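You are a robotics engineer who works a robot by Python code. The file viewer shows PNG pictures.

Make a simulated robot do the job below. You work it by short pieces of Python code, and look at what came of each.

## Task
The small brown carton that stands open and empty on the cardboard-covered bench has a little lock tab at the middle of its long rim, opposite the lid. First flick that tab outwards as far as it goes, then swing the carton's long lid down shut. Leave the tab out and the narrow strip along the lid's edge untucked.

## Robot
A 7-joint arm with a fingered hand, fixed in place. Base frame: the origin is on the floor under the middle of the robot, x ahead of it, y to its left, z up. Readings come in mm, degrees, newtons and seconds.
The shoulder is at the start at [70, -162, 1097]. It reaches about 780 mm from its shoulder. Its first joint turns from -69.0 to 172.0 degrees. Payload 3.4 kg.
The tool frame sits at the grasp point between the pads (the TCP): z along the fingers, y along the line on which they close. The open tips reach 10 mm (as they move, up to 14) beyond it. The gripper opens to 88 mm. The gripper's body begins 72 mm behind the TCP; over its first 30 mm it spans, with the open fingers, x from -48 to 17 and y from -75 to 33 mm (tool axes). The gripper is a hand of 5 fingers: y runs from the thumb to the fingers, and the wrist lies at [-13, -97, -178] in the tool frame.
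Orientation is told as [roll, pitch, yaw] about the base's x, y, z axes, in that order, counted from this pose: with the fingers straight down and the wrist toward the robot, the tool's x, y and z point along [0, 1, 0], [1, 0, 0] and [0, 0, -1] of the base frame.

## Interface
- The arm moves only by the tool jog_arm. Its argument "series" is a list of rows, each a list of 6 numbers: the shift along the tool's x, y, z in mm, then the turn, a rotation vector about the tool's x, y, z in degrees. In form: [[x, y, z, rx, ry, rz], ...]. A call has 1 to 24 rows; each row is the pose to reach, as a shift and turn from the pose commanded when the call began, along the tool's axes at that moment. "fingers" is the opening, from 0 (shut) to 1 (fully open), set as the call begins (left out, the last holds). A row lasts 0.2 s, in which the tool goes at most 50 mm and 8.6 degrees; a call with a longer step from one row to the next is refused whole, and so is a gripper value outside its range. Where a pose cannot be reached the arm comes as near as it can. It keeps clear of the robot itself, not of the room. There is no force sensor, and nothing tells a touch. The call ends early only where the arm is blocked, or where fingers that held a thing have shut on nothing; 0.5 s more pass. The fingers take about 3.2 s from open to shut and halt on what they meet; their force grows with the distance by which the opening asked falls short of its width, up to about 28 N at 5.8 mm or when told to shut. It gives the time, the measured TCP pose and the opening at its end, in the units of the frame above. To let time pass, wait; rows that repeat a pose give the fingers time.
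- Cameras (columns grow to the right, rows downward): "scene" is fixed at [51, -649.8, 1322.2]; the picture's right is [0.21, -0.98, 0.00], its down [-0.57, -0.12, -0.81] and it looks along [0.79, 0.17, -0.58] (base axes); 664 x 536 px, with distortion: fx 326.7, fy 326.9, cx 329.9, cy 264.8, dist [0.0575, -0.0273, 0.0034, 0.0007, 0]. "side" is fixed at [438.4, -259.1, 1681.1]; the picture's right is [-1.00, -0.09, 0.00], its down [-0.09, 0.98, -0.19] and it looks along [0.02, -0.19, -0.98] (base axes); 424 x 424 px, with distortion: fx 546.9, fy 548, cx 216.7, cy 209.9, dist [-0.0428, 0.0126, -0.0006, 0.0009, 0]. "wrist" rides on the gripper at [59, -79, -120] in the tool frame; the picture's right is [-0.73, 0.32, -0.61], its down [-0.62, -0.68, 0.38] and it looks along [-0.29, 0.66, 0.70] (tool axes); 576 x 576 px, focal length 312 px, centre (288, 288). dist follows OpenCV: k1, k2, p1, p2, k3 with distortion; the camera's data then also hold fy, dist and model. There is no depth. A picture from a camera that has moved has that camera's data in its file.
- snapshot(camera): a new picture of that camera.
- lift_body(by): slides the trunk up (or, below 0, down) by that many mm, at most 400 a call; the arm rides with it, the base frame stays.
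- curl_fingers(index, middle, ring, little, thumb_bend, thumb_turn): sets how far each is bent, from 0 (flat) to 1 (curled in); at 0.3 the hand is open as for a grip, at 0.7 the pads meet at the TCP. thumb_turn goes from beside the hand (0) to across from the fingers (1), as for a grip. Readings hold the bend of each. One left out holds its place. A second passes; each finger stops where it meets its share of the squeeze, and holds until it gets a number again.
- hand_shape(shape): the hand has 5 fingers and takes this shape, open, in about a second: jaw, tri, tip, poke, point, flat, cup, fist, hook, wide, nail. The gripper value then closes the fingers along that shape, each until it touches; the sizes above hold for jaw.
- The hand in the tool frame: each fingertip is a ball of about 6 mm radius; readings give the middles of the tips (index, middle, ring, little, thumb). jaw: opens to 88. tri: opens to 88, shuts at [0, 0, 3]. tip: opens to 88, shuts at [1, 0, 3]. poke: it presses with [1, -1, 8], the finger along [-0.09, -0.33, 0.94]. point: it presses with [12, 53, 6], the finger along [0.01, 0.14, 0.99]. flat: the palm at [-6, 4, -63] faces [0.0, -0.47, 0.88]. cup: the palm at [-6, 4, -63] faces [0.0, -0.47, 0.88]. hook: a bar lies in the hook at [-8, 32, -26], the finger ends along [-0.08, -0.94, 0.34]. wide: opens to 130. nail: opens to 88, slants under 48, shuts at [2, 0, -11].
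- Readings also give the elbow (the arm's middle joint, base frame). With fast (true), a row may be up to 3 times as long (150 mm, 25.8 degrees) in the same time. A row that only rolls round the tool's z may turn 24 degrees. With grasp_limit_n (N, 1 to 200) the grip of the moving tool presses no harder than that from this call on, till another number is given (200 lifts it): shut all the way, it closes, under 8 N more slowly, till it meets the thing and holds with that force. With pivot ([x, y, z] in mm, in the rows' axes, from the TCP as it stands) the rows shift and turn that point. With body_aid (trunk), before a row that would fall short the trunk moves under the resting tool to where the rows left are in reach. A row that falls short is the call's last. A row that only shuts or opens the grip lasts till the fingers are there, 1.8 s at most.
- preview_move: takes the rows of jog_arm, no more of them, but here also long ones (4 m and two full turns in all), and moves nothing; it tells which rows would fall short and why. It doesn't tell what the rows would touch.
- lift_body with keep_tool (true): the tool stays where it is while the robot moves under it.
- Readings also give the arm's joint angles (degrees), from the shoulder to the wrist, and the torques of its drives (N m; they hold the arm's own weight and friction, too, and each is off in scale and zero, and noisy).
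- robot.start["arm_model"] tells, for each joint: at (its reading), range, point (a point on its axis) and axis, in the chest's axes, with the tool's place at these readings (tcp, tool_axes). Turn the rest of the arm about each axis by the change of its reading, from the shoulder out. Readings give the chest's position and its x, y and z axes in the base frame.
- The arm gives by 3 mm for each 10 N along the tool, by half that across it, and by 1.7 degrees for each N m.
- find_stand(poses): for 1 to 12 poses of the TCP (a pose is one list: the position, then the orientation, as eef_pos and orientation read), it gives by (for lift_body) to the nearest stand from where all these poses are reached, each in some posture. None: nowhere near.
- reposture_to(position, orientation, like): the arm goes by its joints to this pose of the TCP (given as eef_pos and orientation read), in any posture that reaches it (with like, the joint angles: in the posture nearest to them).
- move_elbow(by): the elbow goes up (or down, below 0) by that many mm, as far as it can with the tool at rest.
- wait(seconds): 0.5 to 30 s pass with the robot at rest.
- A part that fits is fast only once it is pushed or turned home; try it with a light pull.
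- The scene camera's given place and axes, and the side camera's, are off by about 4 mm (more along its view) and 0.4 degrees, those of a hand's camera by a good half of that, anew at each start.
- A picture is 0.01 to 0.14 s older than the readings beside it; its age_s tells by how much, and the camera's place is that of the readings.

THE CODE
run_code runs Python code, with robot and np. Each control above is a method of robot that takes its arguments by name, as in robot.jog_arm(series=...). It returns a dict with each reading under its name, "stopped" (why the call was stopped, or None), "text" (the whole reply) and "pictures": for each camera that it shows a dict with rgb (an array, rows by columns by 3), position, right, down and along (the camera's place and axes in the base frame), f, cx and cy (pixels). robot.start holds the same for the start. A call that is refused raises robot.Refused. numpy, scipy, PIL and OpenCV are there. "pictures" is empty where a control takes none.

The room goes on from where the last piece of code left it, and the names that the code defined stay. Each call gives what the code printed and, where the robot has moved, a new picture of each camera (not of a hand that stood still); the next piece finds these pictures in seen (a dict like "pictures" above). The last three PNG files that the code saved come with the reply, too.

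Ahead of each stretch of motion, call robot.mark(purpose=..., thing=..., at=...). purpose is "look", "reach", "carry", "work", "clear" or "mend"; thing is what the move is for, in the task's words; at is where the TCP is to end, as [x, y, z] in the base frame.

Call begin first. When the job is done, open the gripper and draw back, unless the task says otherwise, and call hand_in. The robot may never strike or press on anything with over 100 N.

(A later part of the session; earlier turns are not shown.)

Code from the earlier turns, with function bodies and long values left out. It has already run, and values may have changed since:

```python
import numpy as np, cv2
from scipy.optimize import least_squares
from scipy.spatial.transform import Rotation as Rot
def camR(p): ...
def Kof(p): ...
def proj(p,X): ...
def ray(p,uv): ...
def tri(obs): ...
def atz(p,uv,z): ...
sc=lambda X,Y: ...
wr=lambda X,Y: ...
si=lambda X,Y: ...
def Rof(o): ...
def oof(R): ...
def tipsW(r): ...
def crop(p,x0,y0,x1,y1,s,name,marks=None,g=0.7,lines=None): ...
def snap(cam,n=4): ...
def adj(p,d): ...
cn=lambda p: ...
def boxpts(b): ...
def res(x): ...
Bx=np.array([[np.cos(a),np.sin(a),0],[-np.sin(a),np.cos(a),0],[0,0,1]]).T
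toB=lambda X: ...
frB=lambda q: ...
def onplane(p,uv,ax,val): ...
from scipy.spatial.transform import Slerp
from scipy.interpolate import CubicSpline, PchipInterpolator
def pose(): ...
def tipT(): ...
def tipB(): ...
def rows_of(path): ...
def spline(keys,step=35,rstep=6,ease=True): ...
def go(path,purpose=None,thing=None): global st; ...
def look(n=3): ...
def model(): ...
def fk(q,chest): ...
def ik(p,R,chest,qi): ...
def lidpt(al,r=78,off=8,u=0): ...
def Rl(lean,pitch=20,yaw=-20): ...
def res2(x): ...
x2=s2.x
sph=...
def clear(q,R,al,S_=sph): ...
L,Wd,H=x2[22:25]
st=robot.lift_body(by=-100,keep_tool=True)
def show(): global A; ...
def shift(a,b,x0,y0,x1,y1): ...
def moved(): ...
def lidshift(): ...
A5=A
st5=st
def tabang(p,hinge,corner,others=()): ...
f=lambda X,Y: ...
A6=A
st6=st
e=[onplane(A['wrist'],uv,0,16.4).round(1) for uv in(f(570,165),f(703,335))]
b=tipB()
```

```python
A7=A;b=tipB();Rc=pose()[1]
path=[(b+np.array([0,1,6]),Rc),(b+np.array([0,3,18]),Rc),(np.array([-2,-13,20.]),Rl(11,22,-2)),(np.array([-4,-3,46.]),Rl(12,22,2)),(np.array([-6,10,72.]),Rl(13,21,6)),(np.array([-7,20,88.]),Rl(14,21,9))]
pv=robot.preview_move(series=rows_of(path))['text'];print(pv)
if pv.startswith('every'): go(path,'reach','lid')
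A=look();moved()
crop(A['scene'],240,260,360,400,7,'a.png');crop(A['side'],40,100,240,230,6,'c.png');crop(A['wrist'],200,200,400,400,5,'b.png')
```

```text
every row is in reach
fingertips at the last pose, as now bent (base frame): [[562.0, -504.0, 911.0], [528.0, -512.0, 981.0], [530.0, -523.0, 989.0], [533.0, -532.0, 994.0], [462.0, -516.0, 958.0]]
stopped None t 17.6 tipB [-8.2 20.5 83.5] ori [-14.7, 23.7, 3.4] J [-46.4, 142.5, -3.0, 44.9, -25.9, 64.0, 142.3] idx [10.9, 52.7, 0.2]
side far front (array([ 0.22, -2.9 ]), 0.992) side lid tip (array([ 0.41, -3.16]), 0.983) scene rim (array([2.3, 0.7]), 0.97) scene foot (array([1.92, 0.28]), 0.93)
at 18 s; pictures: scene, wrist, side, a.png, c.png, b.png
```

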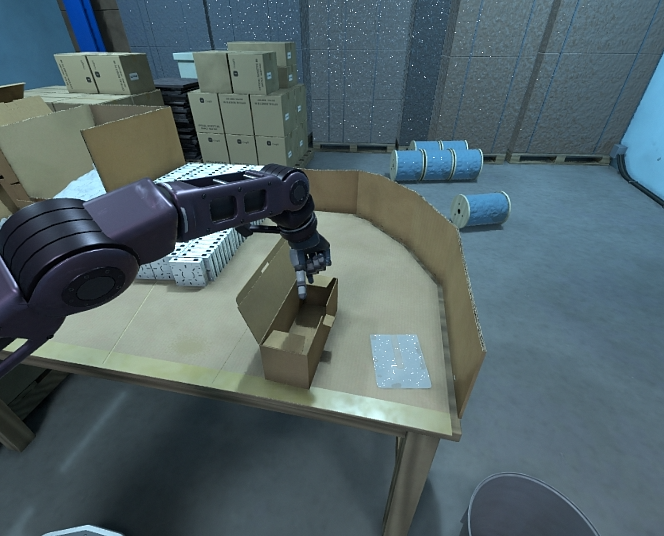

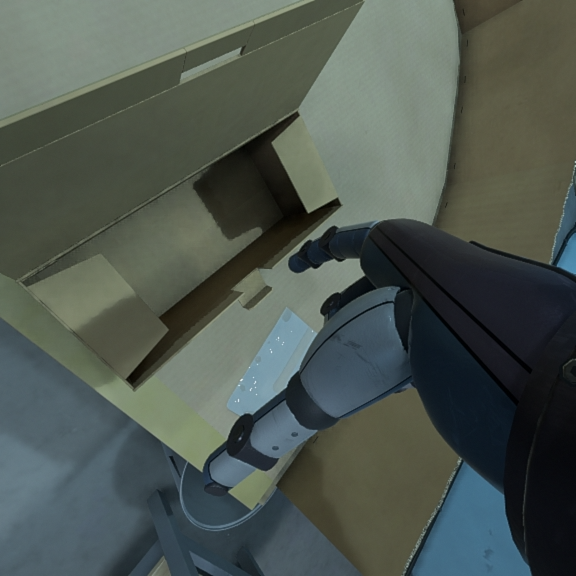

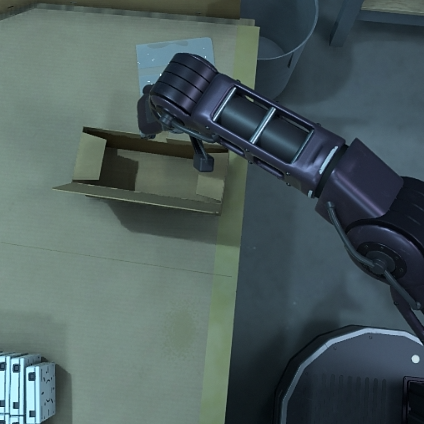

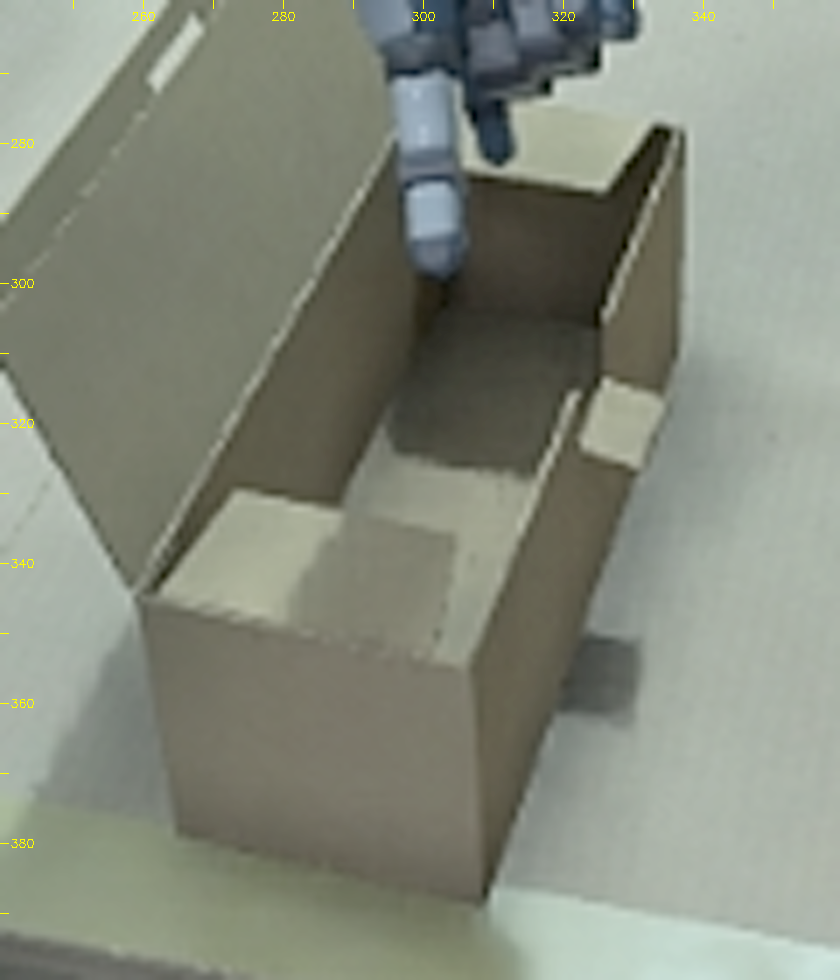

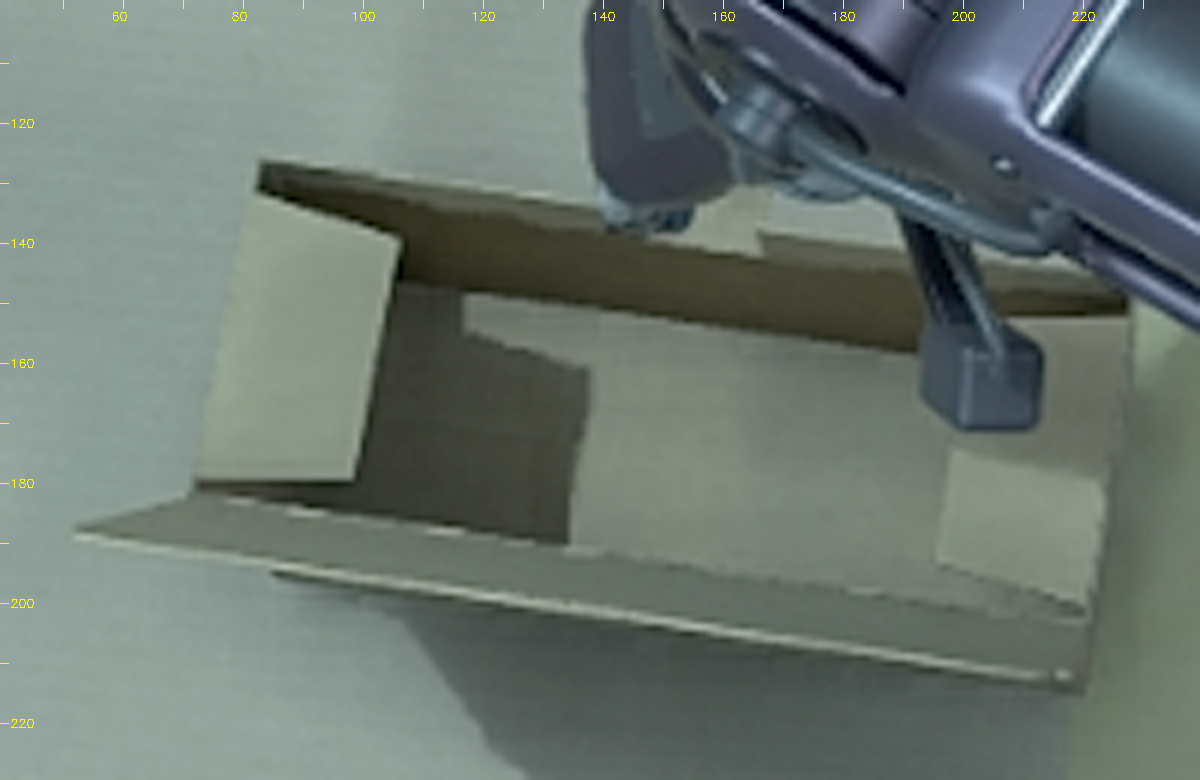

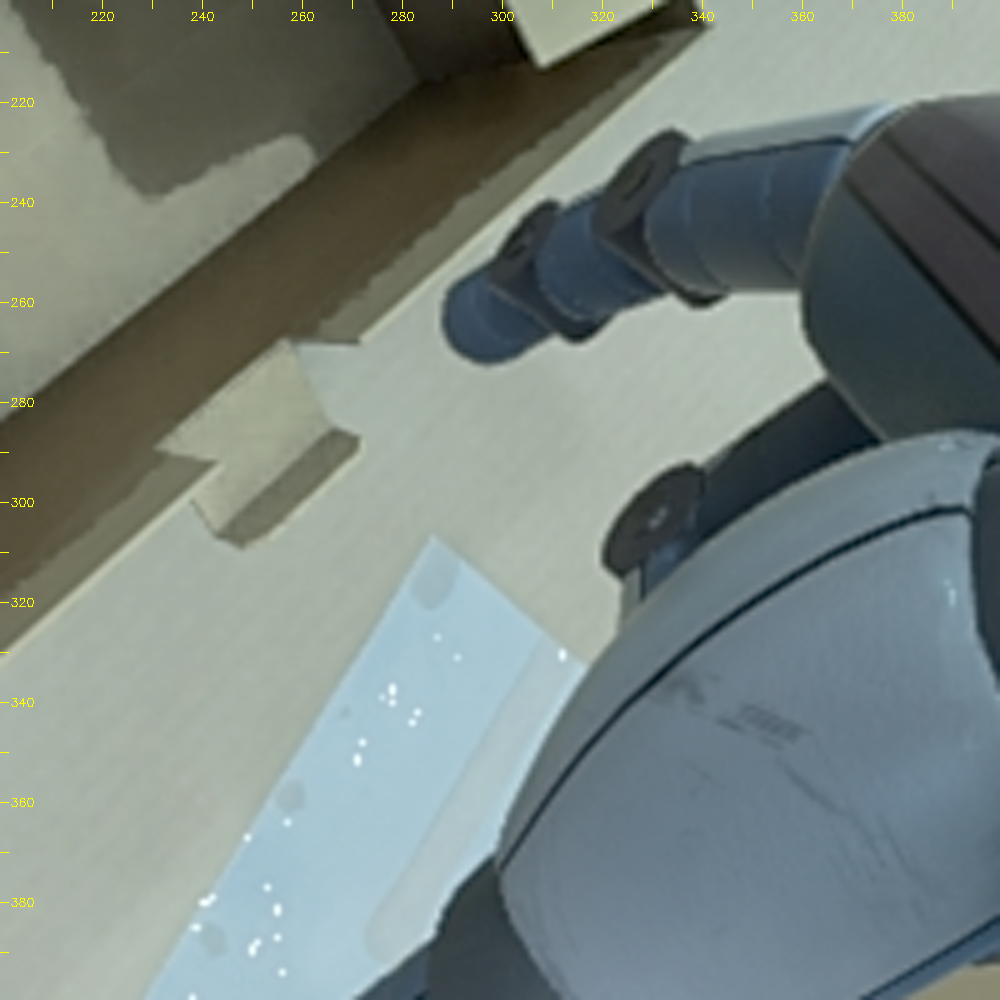

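```python
A8=A;st8=st
O=frB([0,-4.8,0])
f5=lambda X,Y:(200+X/5-.5,200+Y/5-.5)
e=[onplane(A['wrist'],uv,0,16.4).round(1) for uv in(f5(293,346),f5(331,428))];print(e,np.degrees(np.arctan2(e[0][1]-e[1][1],e[1][2]-e[0][2])))
def toolpt(uv,xv):
    o,d=ray(A['wrist'],uv);p,R=pose();o=R.T@(o-p);d=R.T@d;return (o+d*(xv-o[0])/d[0]).round(1)
print('DIP',toolpt((303.5,247.5),17),'PIP',toolpt((328.5,234.5),15),'mid PIP',toolpt((330,304),-3))
Ra=Rl(28,20,33);Rb=Rl(15,22,15)
app=spline([([-8,70,128],Rl(19,17,18)),([-8,125,136],Rl(25,16,28)),([-8,155,112],Rl(28,18,33)),(lidpt(119,85,u=-8),Ra)],step=26,rstep=6)
def arc(a0,a1,n):
    out=[]
    for al in np.linspace(a0,a1,n+1)[1:]:
        t=np.clip((90-al)/90,0,1);out.append((lidpt(al,72+12*min(al,108)/108,off=8.5,u=-8),Rl(28-13*t,20+2*t,33-18*t),al))
    return out
q=np.array(st['joint angles']);ch=np.array(st['chest position'])
sphT=np.vstack([[*tipT(),6],sph])
for k,R,al in [(k,R,108) for k,R in app]+arc(119,0,12):
    q,e=ik(frB(k)-R@tipT(),R,ch,q);c=clear(k,R,min(al,108),sphT);print(k.round(0),q.round(0),round(e,1),c[:2].round(1),c[2:].min().round(1),c[2:].argmin()+1)
print(robot.preview_move(series=rows_of(app+[(k,R) for k,R,al in arc(119,0,10)]))['text'])
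```

```text
[array([ 16.4,  -2.2, -23.2]), array([ 16.4, -22.5, -29.5])] 107.24145939893998
DIP [ 17.   47.4 -16.7] PIP [ 15.   46.7 -34.1] mid PIP [ -3.   17.1 -27.4]
[-8. 33. 96.] [-45. 137.  12.  46. -44.  68. 147.] 0.0 [83.  80.4] 82.6 1
[ -8.  45. 111.] [-42. 137.  15.  49. -47.  68. 148.] 0.0 [76.4 73.4] 76.6 1
[ -8.  61. 124.] [-39. 137.  16.  54. -51.  68. 149.] 0.0 [65.3 62.2] 70.3 1
[ -8.  81. 131.] [-37. 137.  19.  58. -55.  68. 150.] 0.0 [48.5 47.8] 61.4 1
[ -8. 107. 135.] [-37. 138.  22.  63. -59.  69. 151.] 0.0 [30.5 35. ] 55.7 1
[ -8. 131. 135.] [-37. 140.  25.  66. -62.  71. 152.] 0.0 [22.4 32.6] 56.9 1
[ -8. 152. 119.] [-39. 141.  27.  69. -65.  71. 155.] 0.0 [19.7 30.7] 50.6 6
[ -8. 155. 102.] [-41. 141.  28.  71. -68.  71. 156.] 0.0 [19.2 26. ] 35.0 6
[ -8. 151.  85.] [-43. 140.  28.  72. -69.  70. 157.] 0.0 [20.8 24.1] 18.0 6
[ -8. 144.  70.] [-44. 139.  28.  72. -70.  69. 157.] 0.0 [18.1 21.4] 2.4 6
[ -8. 131.  77.] [-44. 139.  27.  69. -69.  69. 154.] 0.0 [4.1 7.4] 9.8 6
[ -8. 117.  81.] [-44. 139.  26.  67. -68.  69. 151.] 0.0 [2.5 7.7] 8.7 6
[ -8. 103.  82.] [-44. 138.  25.  64. -66.  69. 148.] 0.0 [2.5 9.6] 7.7 6
[-8. 89. 81.] [-44. 138.  23.  62. -64.  68. 147.] 0.0 [ 2.5 10.8] 8.7 6
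[-8. 75. 78.] [-45. 137.  22.  59. -62.  67. 146.] 0.0 [ 2.5 11.9] 11.4 6
[-8. 63. 72.] [-46. 136.  21.  57. -60.  66. 145.] 0.0 [ 2.5 12.8] 15.4 6
[-8. 52. 65.] [-47. 136.  20.  55. -57.  65. 144.] 0.0 [ 2.5 13.4] 20.2 6
[-8. 42. 55.] [-48. 135.  19.  53. -55.  64. 143.] 0.0 [ 2.5 13.7] 25.5 6
[-8. 34. 45.] [-50. 135.  17.  51. -52.  63. 143.] 0.0 [ 2.5 13.8] 31.0 6
[-8. 28. 33.] [-51. 134.  16.  50. -49.  62. 143.] 0.0 [ 2.5 13.7] 35.8 6
[-8. 25. 21.] [-53. 134.  14.  49. -46.  60. 143.] 0.0 [ 2.5 13.3] 37.5 1
[-8. 23.  8.] [-54. 134.  13.  49. -43.  59. 144.] 0.0 [ 2.5 12.6] 36.4 1
every row is in reach
fingertips at the last pose, as now bent (base frame): [[561.0, -506.0, 835.0], [531.0, -515.0, 907.0], [535.0, -526.0, 915.0], [539.0, -534.0, 921.0], [465.0, -527.0, 887.0]]
at 18 s; pictures: scene, wrist, side
```

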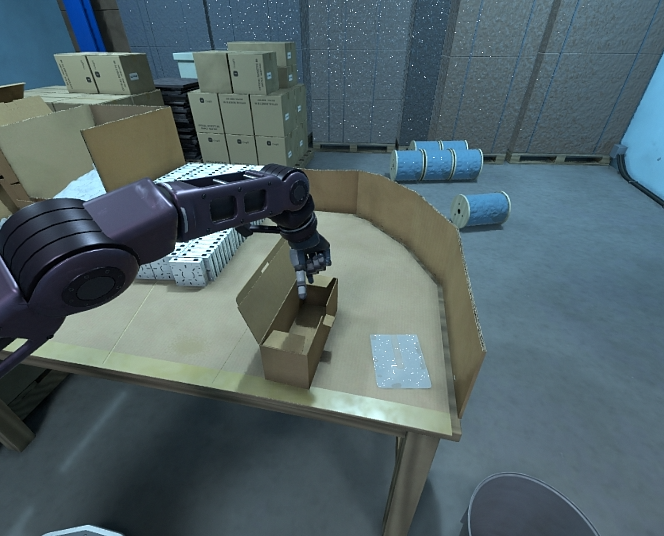

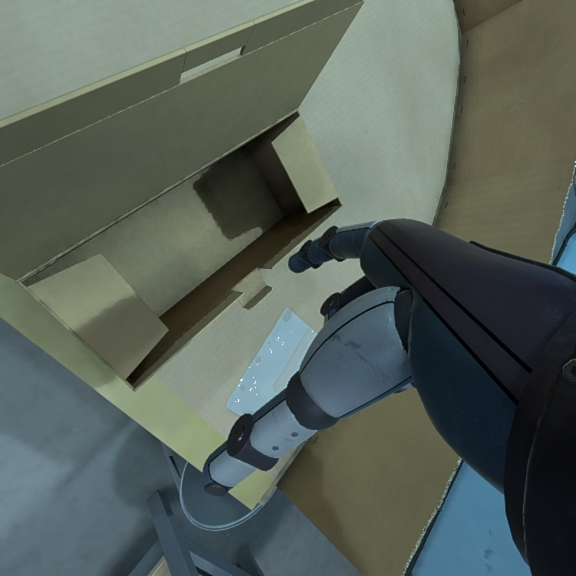

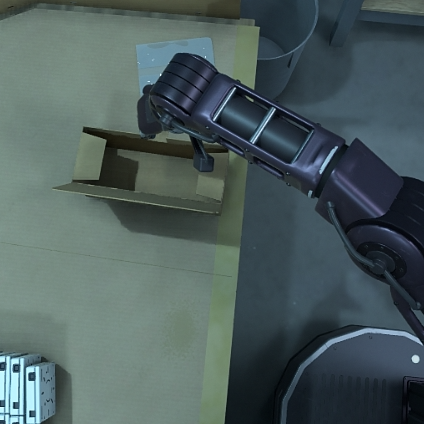

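```python
app=spline([([-8,70,128],Rl(19,17,18)),([-8,122,134],Rl(25,16,28)),([-8,152,113],Rl(28,18,33)),([-8,138,81],Ra)],step=26,rstep=6)
go(app,'reach','lid')
def show2():
    global A
    A=look()
    crop(A['scene'],200,210,360,400,5,'a.png',tipsW(st)[:1],lines=model()[:1])
    crop(A['side'],40,100,240,240,5,'c.png',tipsW(st)[:1],lines=model()[:1])
show2();moved()
```

```text
stopped None t 19.8 tipB [ -5.  138.4  81.2] ori [-27.7, 34.5, 20.3] J [-41.1, 144.0, 19.5, 69.8, -61.9, 65.7, 153.3] idx [10.9, 52.7, 0.2]
side far front (array([ 0.53, -2.87]), 0.998) side lid tip (array([ 0.38, -3.08]), 0.987) scene rim (array([2.18, 0.79]), 0.961) scene foot (array([1.93, 0.41]), 0.942)
at 20 s; pictures: scene, wrist, side, a.png, c.png
```

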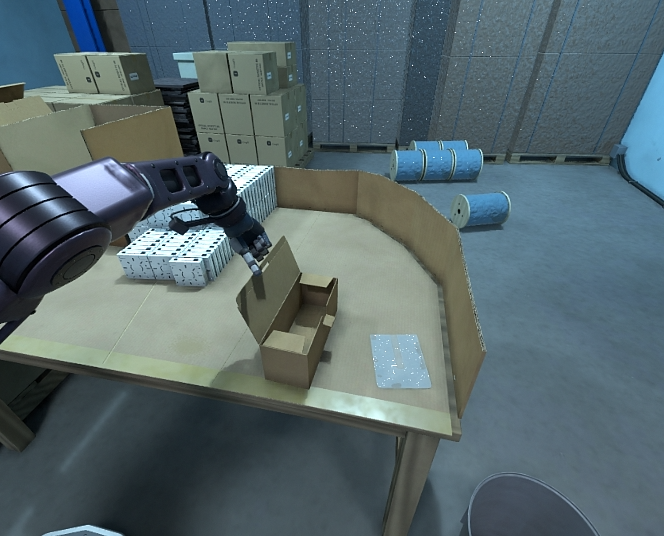

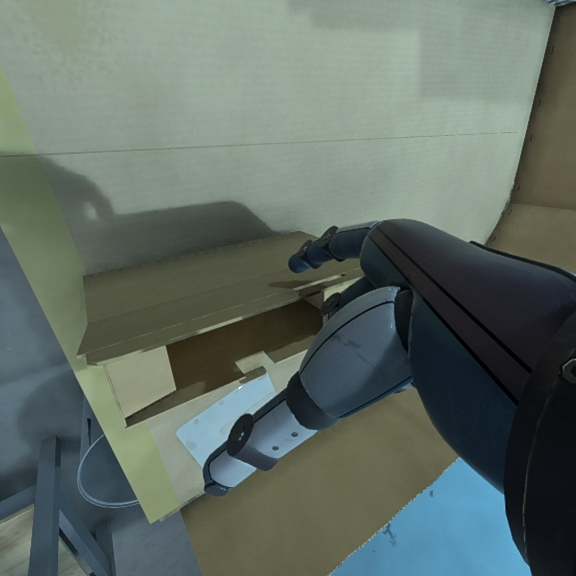

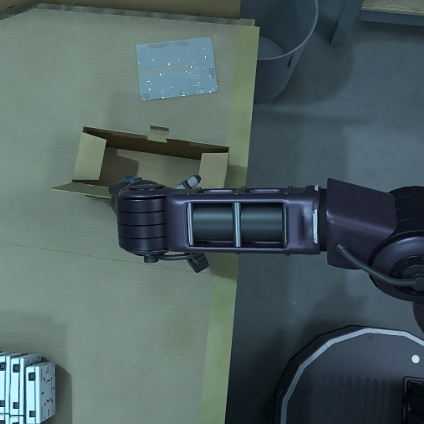

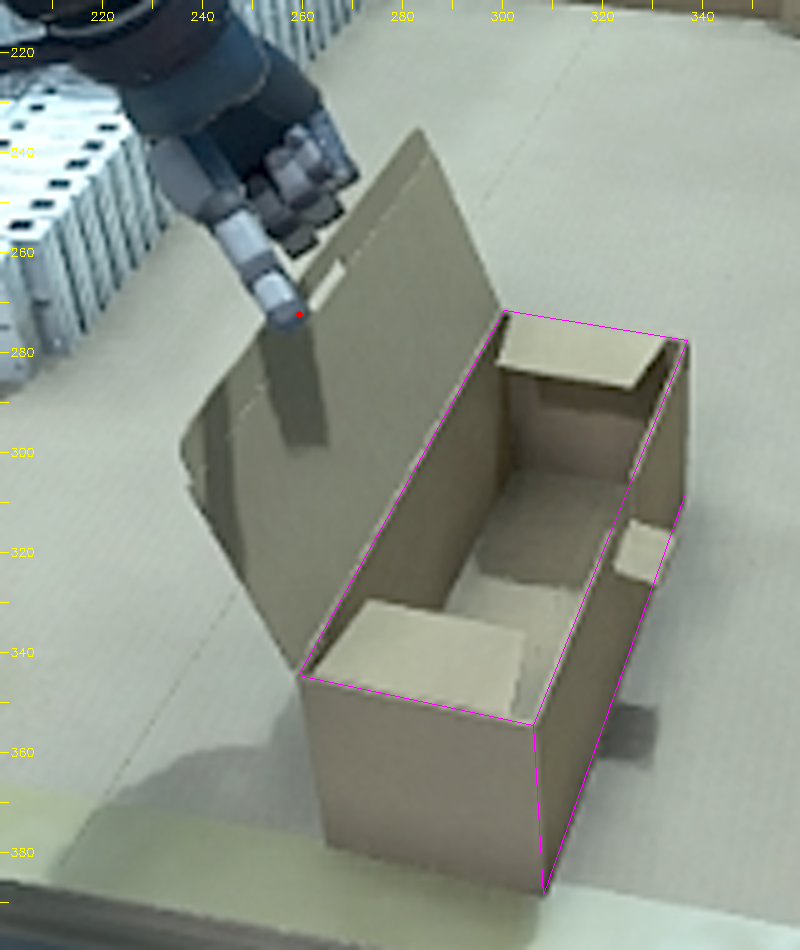

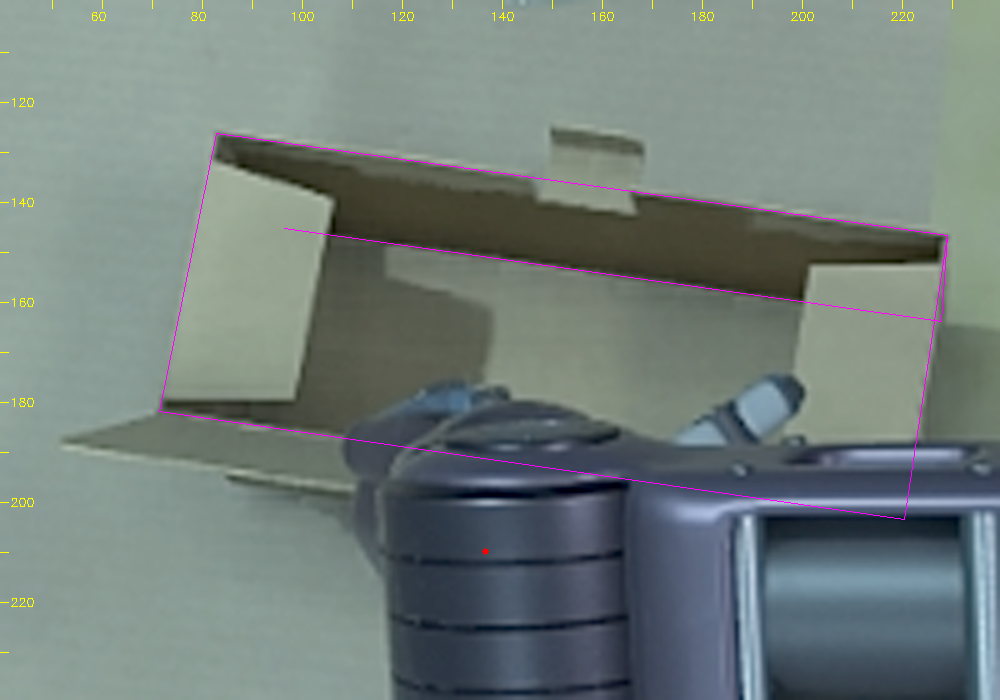

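```python
A9=A
go([(k,R) for k,R,al in arc(113,78,6)],'work','lid')
show2();moved()
```

```text
stopped None t 21.4 tipB [-10.2  85.3  79. ] ori [-25.5, 32.5, 18.9] J [-42.2, 138.9, 18.6, 62.9, -60.4, 65.9, 146.6] idx [10.9, 52.7, 0.2]
side far front None side lid tip (array([-26.34,  -0.56]), 0.481) scene rim None scene foot (array([10.78,  1.41]), 0.948)
at 21 s; pictures: scene, wrist, side, a.png, c.png
```

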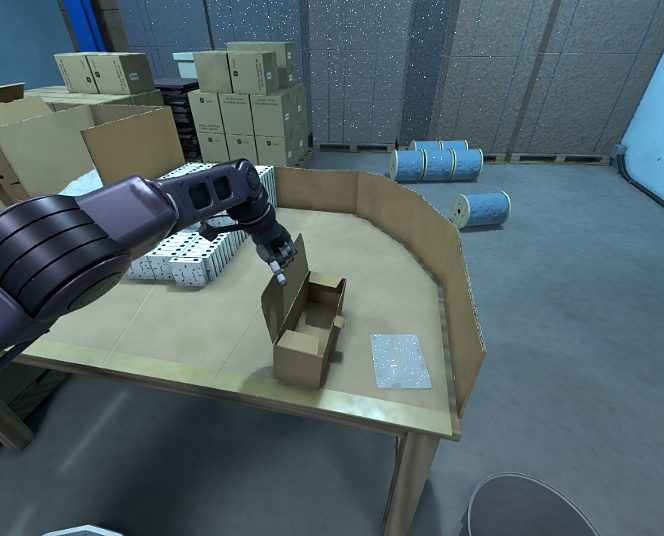

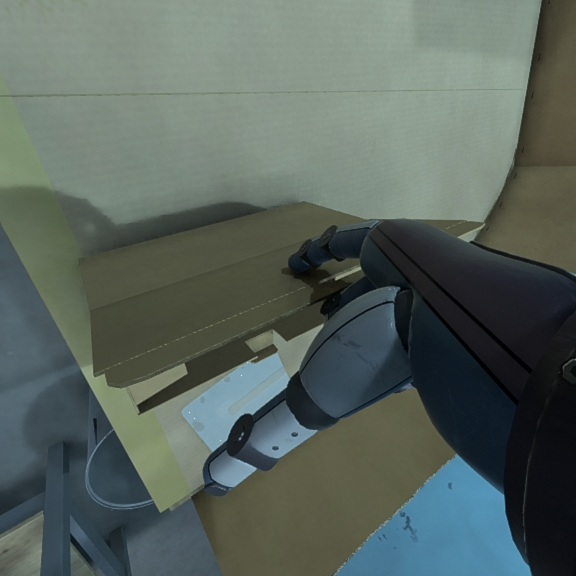

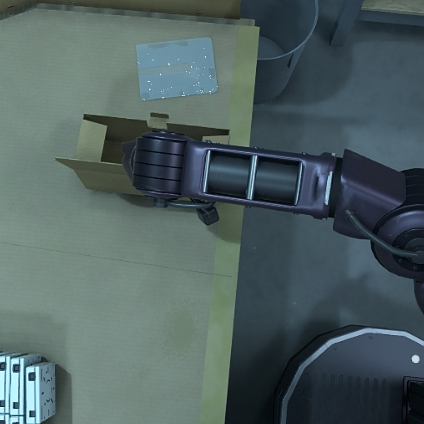

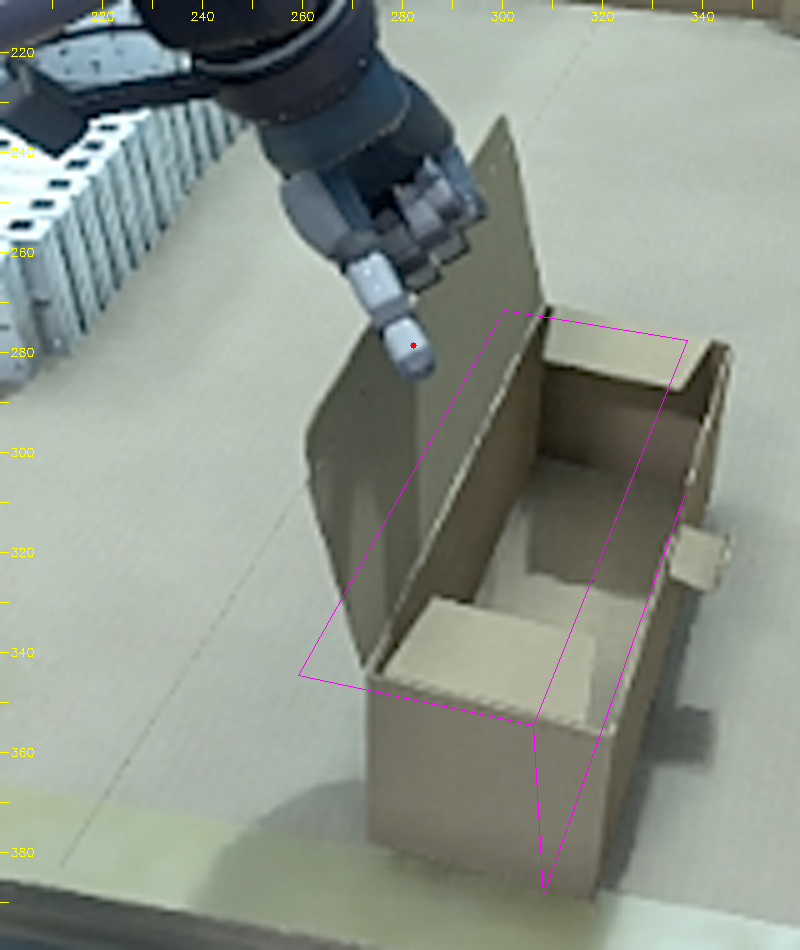

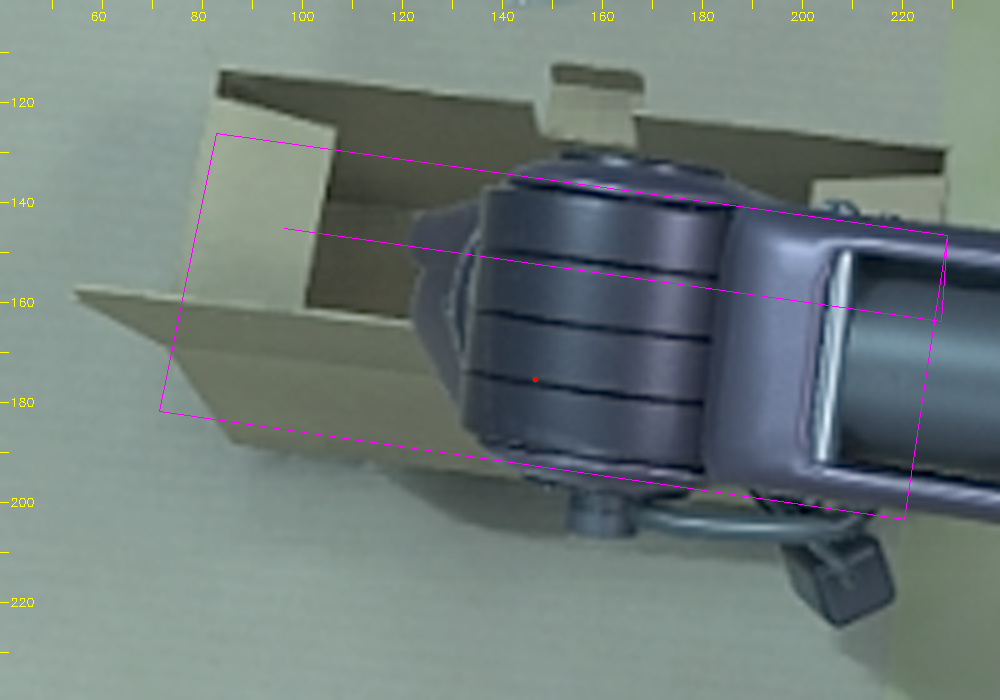

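```python
A10=A;st10=st
O_start=x2[18:21].copy();Bx_start=Bx.copy()
def cpts(al):
    a=np.radians(al);d=np.array([0,-np.cos(a),np.sin(a)])
    m=dict(nf=[-L/2,0,0],ff=[L/2,0,0],nh=[-L/2,Wd,0],fh=[L/2,Wd,0],nfb=[-L/2,0,-H],nhb=[-L/2,Wd,-H],fhb=[L/2,Wd,-H],ffb=[L/2,0,-H],
      nflap1=[-79.4,84.2,1],nflap2=[-79.2,17.5,1],fflap1=[79.6,84.4,-.5],fflap2=[79.8,16.3,-.5],notchn=[-16.6,0,0],notchf=[16.6,0,0])
    m['lidf']=np.array([119,Wd,0])+95*d;m['lidn']=np.array([-120,Wd,0])+95*d;m['stripf']=np.array([116.6,Wd,0])+110*d
    return {k:np.array(v,float) for k,v in m.items()}
def fitc(obs,x0=(0,-20,0,0,95),tilt=True):
    def X(x,k):
        q=cpts(x[4])[k];piv=np.array([0,0,-H])
        q=Rot.from_euler('x',x[3] if tilt else 0,degrees=True).apply(q-piv)+piv
        return O_start+Bx_start@(Rot.from_euler('z',x[2],degrees=True).apply(q)+[x[0],x[1],0])
    s=least_squares(lambda x:np.concatenate([(proj(p,X(x,k))[0]-uv)*w for p,k,uv,w in obs]),np.array(x0,float))
    print('du,dv,yaw,tilt,lid',s.x.round(1),'res',s.fun.round(1));return s.x
fs=lambda X,Y:(200+X/5-.5,210+Y/5-.5);fi=lambda X,Y:(40+X/5-.5,100+Y/5-.5)
obs=[(A['scene'],k,fs(*p),1) for k,p in dict(nf=(612,735),ff=(729,344),nh=(365,675),nfb=(595,897),nhb=(367,840),stripf=(503,115),nflap1=(430,598),fflap2=(682,390)).items()]+[(A['side'],k,fi(*p),1) for k,p in dict(ff=(220,70),nf=(946,149),stripf=(75,290),fhb=(235,445),fflap2=(336,129)).items()]+[(A['wrist'],k,p,.3) for k,p in dict(nhb=(79,259),fhb=(303,201),lidn=(94,376),nf=(139,415)).items()]
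xc=fitc(obs)
crop(A['wrist'],60,190,380,430,4,'b.png',g=.6)
print(st['joint torques'])
```

```text
du,dv,yaw,tilt,lid [  3.  -19.7   2.1   5.8 103.1] res [ 0.1  0.1  0.2 -0.   0.9 -0.  -0.8  0.5  0.4  0.3 -0.1 -0.   0.8  0.
 -0.3  0.1 -0.1  0.5  0.8 -0.1  0.3 -0.1  0.3 -0.1  0.1  0.4 -0.5 -0.2
  0.  -0.3  1.1 -0.6 -0.5 -0.8]
[10.3, 7.03, 3.47, -3.95, -0.13, -0.05, 0.0]
at 21 s; pictures: b.png
```

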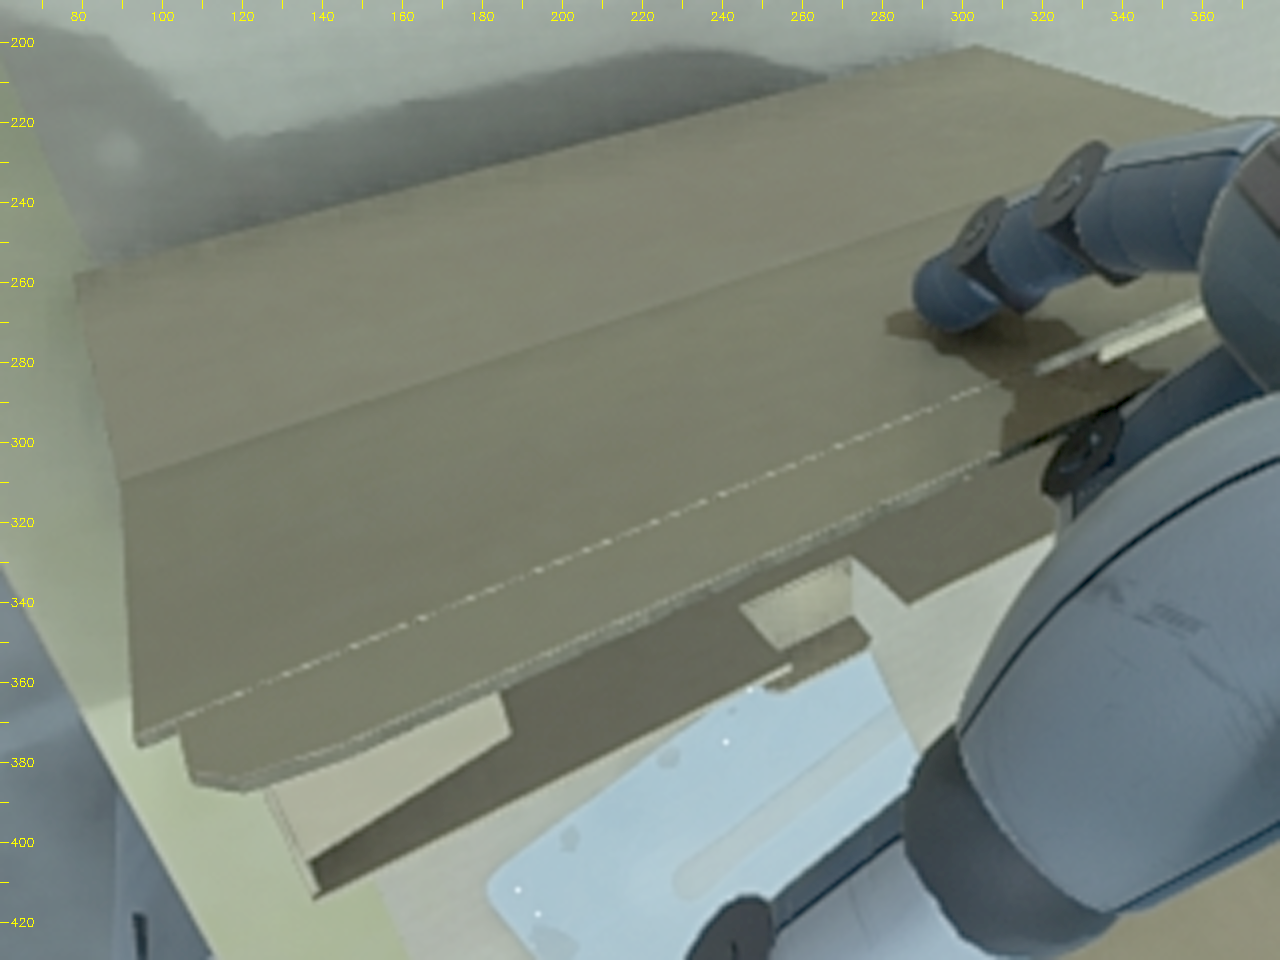

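```python
ch=np.array(st['chest position'])
def pinchpose(al,beta,u,r,dv=0,flip=1):
    a=np.radians(al);b=np.radians(beta);d=np.array([0,-np.cos(a),np.sin(a)]);n=np.array([0,np.sin(a),np.cos(a)])
    z=np.sin(b)*np.array([1,0,0])-np.cos(b)*d;y=flip*n;R=Bx_start@np.array([np.cross(y,z),y,z]).T
    return O_start+Bx_start@(np.array([u,Wd+dv,0])+r*d),R
for dz in(0,60):
  for u in(-30,-90):
    for beta in(15,30,45,60,75):
        q=np.array(st['joint angles']);out=[]
        for al,dv in((105,-20),(80,-8),(60,0),(45,0)):
            p,R=pinchpose(al,beta,u,80,dv);q,e=ik(p,R,ch+[0,0,dz],q);out.append(f"{q.round(0).astype(int).tolist()} {e:.0f}")
        print(dz,u,beta,*out)
```

```text
0 -30 15 [-52, 135, 17, 47, -15, 76, 62] 0 [-56, 126, 22, 42, 0, 81, 57] 32 [-66, 116, 41, 42, 3, 81, 60] 61 [-66, 113, 31, 44, 21, 81, 57] 84
0 -30 30 [-41, 123, 22, 66, -27, 60, 60] 0 [-60, 121, 31, 40, 0, 81, 48] 6 [-66, 115, 35, 41, 14, 81, 48] 34 [-66, 113, 25, 44, 33, 81, 46] 57
0 -30 45 [-36, 111, 26, 78, -36, 49, 54] 0 [-48, 116, 17, 55, 11, 68, 32] 0 [-66, 115, 26, 42, 31, 81, 33] 11 [-66, 113, 18, 47, 47, 81, 33] 35
0 -30 60 [-32, 101, 26, 85, -37, 40, 42] 0 [-41, 107, 16, 68, 14, 56, 17] 0 [-63, 112, 19, 51, 44, 77, 15] 0 [-66, 113, 12, 52, 61, 81, 17] 19
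0 -30 75 [-31, 94, 24, 88, -23, 34, 16] 0 [-39, 102, 13, 74, 28, 51, -7] 0 [-59, 108, 14, 63, 57, 71, -7] 0 [-66, 112, 9, 60, 75, 81, -1] 10
0 -90 15 [-32, 127, 9, 71, -25, 68, 68] 0 [-41, 122, 8, 56, 0, 81, 55] 18 [-49, 108, 26, 55, 0, 81, 60] 49 [-66, 102, 46, 53, 5, 81, 62] 71
0 -90 30 [-21, 112, 13, 84, -41, 59, 70] 0 [-36, 114, 10, 60, -2, 76, 47] 0 [-58, 104, 39, 53, 0, 81, 52] 21 [-66, 101, 41, 53, 14, 81, 51] 43
0 -90 45 [-13, 93, 21, 93, -61, 59, 71] 0 [-19, 98, 12, 73, -18, 64, 47] 0 [-51, 103, 24, 55, 16, 80, 36] 0 [-66, 100, 35, 53, 26, 81, 38] 19
0 -90 60 [23, 103, -31, 99, -35, 37, 40] 0 [29, 97, -39, 82, -7, 52, 28] 0 [26, 89, -40, 68, 8, 65, 28] 0 [15, 77, -19, 56, 3, 75, 39] 0
0 -90 75 [-21, 71, 38, 100, -64, 51, 44] 0 [-15, 68, 33, 87, -40, 54, 39] 0 [-12, 66, 25, 77, -21, 57, 35] 0 [-7, 65, 17, 69, -7, 62, 34] 0
60 -30 15 [-57, 133, 18, 52, -15, 68, 60] 0 [-66, 127, 21, 39, 7, 81, 50] 26 [-66, 121, 17, 43, 23, 81, 47] 62 [-66, 118, 13, 47, 35, 81, 45] 91
60 -30 30 [-47, 123, 19, 69, -22, 52, 54] 0 [-66, 127, 11, 39, 24, 81, 35] 3 [-66, 121, 9, 44, 37, 81, 34] 39 [-66, 117, 7, 49, 47, 81, 34] 69
60 -30 45 [-42, 112, 21, 80, -27, 40, 44] 0 [-57, 119, 11, 55, 25, 67, 20] 0 [-66, 121, 2, 49, 53, 81, 18] 23 [-66, 117, 2, 53, 60, 81, 21] 51
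60 -30 60 [-40, 103, 21, 85, -21, 32, 25] 0 [-52, 113, 9, 65, 36, 59, -1] 0 [-66, 119, 0, 56, 65, 80, 1] 13 [-66, 116, 0, 60, 72, 80, 6] 40
60 -30 75 [-42, 99, 19, 86, 7, 30, -14] 0 [-55, 111, 7, 70, 53, 62, -25] 0 [-66, 117, 0, 64, 76, 80, -18] 13 [-66, 115, 0, 67, 82, 80, -10] 36
60 -90 15 [-40, 122, 14, 75, -31, 62, 69] 0 [-54, 120, 16, 52, 0, 81, 50] 10 [-66, 108, 36, 51, 1, 81, 53] 45 [-66, 106, 28, 53, 17, 81, 50] 74
60 -90 30 [-30, 107, 18, 87, -47, 53, 69] 0 [-45, 113, 12, 61, 2, 71, 40] 0 [-66, 107, 31, 51, 12, 81, 40] 21 [-66, 105, 23, 53, 28, 81, 38] 50
60 -90 45 [-22, 90, 21, 94, -62, 51, 67] 0 [-33, 99, 14, 73, -9, 59, 35] 0 [-66, 106, 23, 53, 28, 81, 24] 3 [-66, 105, 17, 56, 41, 81, 24] 31
60 -90 60 [-23, 77, 29, 98, -68, 50, 55] 0 [-14, 76, 18, 80, -35, 57, 40] 0 [3, 76, -7, 63, -10, 68, 32] 0 [19, 70, -23, 46, -1, 80, 35] 0
60 -90 75 [-20, 65, 31, 98, -64, 48, 36] 0 [-13, 63, 26, 84, -39, 55, 29] 0 [-9, 64, 15, 71, -16, 61, 25] 0 [-1, 62, 5, 60, -3, 68, 26] 0
at 21 s; pictures: none, as the robot has not moved
```

```python
def setframe(xc):
    global O,Bx
    O=O_start+Bx_start@np.array([xc[0],xc[1],0]);Bx=Bx_start@Rot.from_euler('z',xc[2],degrees=True).as_matrix()
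setframe(xc)
def pinch(al,beta,u,r,dv=0,back=0):
    a=np.radians(al);b=np.radians(beta);d=np.array([0,-np.cos(a),np.sin(a)]);n=np.array([0,np.sin(a),np.cos(a)])
    z=np.sin(b)*np.array([1,0,0])-np.cos(b)*d;R=Bx@np.array([np.cross(n,z),n,z]).T
    return np.array([u,Wd+dv,0])+r*d-back*z,R
def astip(k,R): return k+Bx.T@(R@tipT()),R
b=tipB();Rc=pose()[1];print(b)
pre=astip(*pinch(106,52,-92,72,back=70));print(pre[0],oof(pre[1]),np.degrees(Rot.from_matrix(Rc.T@pre[1]).magnitude()))
down=[(b+np.array(d),Rc) for d in([0,5,-1],[0,12,-2.5],[0,19,-3],[0,27,-2],[0,35,5])]
sl=Slerp([0,1],Rot.from_matrix([Rc,pre[1]]))
fp=PchipInterpolator([0,.2,.6,1],[down[-1][0],[-25,146,104],[-95,168,108],pre[0]])
ts=np.arange(1,13)/12
tr=[(fp(t),sl(t).as_matrix()) for t in ts]
q=np.array(st['joint angles'])
for k,R in down+tr:
    q,e=ik(frB(k)-R@tipT(),R,ch,q);c=np.minimum(clear(k,R,108,sphT),clear(k,R,102,sphT));print(k.round(0),q.round(0),round(e,1),c[:2].round(1),c[2:].min().round(1),c[2:].argmin()+1)
print(robot.preview_move(series=rows_of(down+tr+[astip(*pinch(a_,52,-92,72,dv)) for a_,dv in((106,0),(90,5),(75,12),(60,18),(50,20))]))['text'])
```

```text
[ -9.47163826 100.59635272  78.98757029]
[-153.71386068  175.33918128   87.73663504] [-52.          16.          89.22950454] 85.67484820352459
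[ -9. 106.  78.] [-44. 137.  23.  63. -64.  67. 148.] 0.0 [ 0.2 -7.7] -3.5 1
[ -9. 113.  76.] [-43. 137.  23.  65. -65.  67. 150.] 0.0 [-5.  -5.3] -5.1 1
[ -9. 120.  76.] [-43. 137.  24.  66. -65.  67. 151.] 0.0 [-5.6 -3.9] -0.6 1
[ -9. 128.  77.] [-43. 138.  24.  67. -66.  68. 153.] 0.0 [0.9 3.4] 4.8 6
[ -9. 136.  84.] [-42. 138.  24.  68. -66.  69. 154.] 0.0 [6.3 8.9] 12.6 6
[-15. 140.  95.] [-37. 135.  24.  74. -68.  66. 150.] 0.0 [ 7.  10.6] 23.7 6
[-22. 144. 103.] [-32. 132.  23.  79. -70.  62. 146.] 0.0 [ 8.8 16.3] 32.0 6
[-31. 149. 105.] [-28. 129.  21.  85. -71.  59. 142.] 0.0 [12.9 21.5] 35.1 6
[-45. 154. 106.] [-21. 125.  17.  91. -72.  56. 137.] 0.0 [18.1 26.8] 36.7 6
[-60. 159. 107.] [-14. 122.  13.  96. -73.  53. 132.] 0.0 [23.4 31.8] 38.4 6
[-77. 164. 108.] [ -6. 118.   7. 101. -72.  50. 125.] 0.0 [28.1 36. ] 39.8 6
[-92. 168. 108.] [  3. 115.  -0. 104. -70.  49. 116.] 0.0 [31.6 38.8] 40.6 6
[-106.  170.  107.] [ 12. 112.  -8. 106. -67.  48. 106.] 0.0 [33.9 40.1] 40.0 6
[-118.  172.  104.] [ 22. 111. -17. 107. -63.  47.  95.] 0.0 [36.  40.9] 38.0 6
[-131.  174.  100.] [ 30. 110. -26. 107. -57.  47.  82.] 0.0 [39.1 44.2] 37.4 6
[-142.  175.   94.] [ 38. 109. -35. 107. -50.  47.  69.] 0.0 [44.9 49.9] 38.9 6
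[-154.  175.   88.] [ 43. 109. -42. 106. -43.  48.  55.] 0.0 [52.4 57.4] 42.5 6
every row is in reach
fingertips at the last pose, as now bent (base frame): [[472.0, -427.0, 909.0], [445.0, -500.0, 906.0], [448.0, -510.0, 915.0], [452.0, -517.0, 922.0], [473.0, -517.0, 844.0]]
at 21 s; pictures: scene, wrist, side
```

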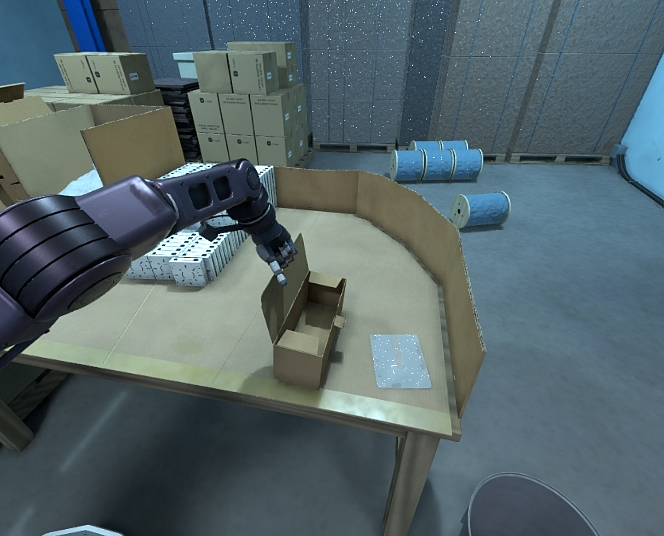

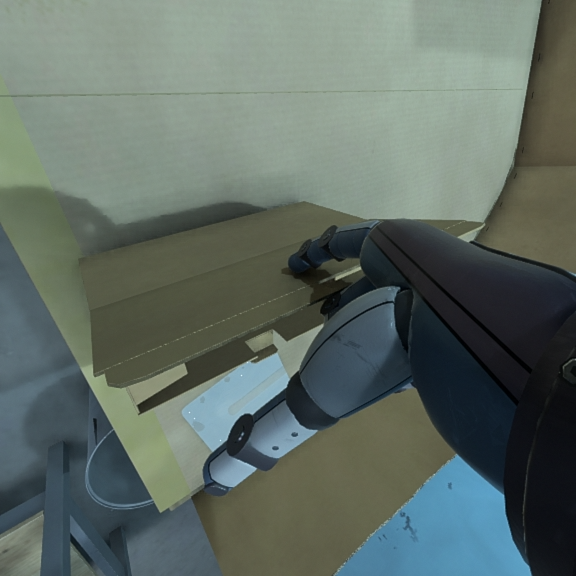

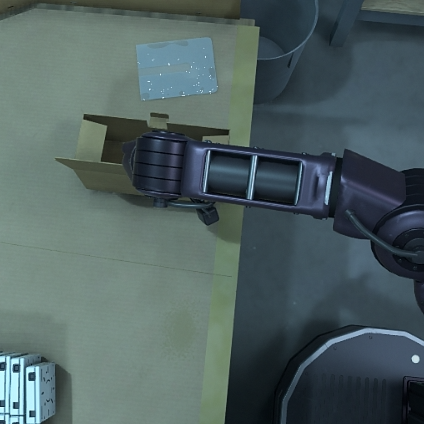

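```python
go(down+tr,'mend','lid')
if st['stopped'] is None and np.linalg.norm(tipB()-pre[0])<6:
    k,R=pinch(106,52,-92,72)
    robot.mark(purpose='reach',thing='lid',at=[float(v) for v in frB(k).round(1)])
    st=robot.hand_shape(shape='jaw');print(st['text'])
show2()
crop(A['wrist'],0,0,576,576,2,'b.png',g=.6,lines=model()[:1])
```

```text
stopped None t 26.1 tipB [-156.1  176.8   86.7] ori [-52.4, 16.2, 89.0] J [52.3, 107.1, -46.3, 107.6, -49.2, 50.7, 61.1] idx [10.9, 52.7, 0.2]
t: 27.0
eef_pos: [420.6, -413.4, 936.0]
orientation: [-52.4, 16.2, 89.0]
grip_width: 80.3
shape: jaw
bend: [0.3, 0.36, 0.34, 0.41, 0.35, 0.97]
fingertips: [[5.0, 49.9, 2.0], [-9.3, 44.2, 4.1], [-22.8, 45.6, 1.4], [-35.2, 42.0, -13.2], [-0.1, -50.6, 1.2]]
joint angles: [52.3, 107.1, -46.3, 107.6, -49.3, 50.7, 61.1]
joint torques: [3.06, 7.28, 5.39, -1.58, 0.35, -0.41, 0.04]
elbow: [24.1, -465.9, 1055.6]
trunk travel left (down, up): [-483.0, 457.0]
chest position: [0.0, -2.3, 995.7]
chest axes: [[1.0, 0.0, 0.0002], [0.0, 1.0, 0.0025], [-0.0002, -0.0025, 1.0]]
at 27 s; pictures: scene, wrist, side, a.png, c.png, b.png
```

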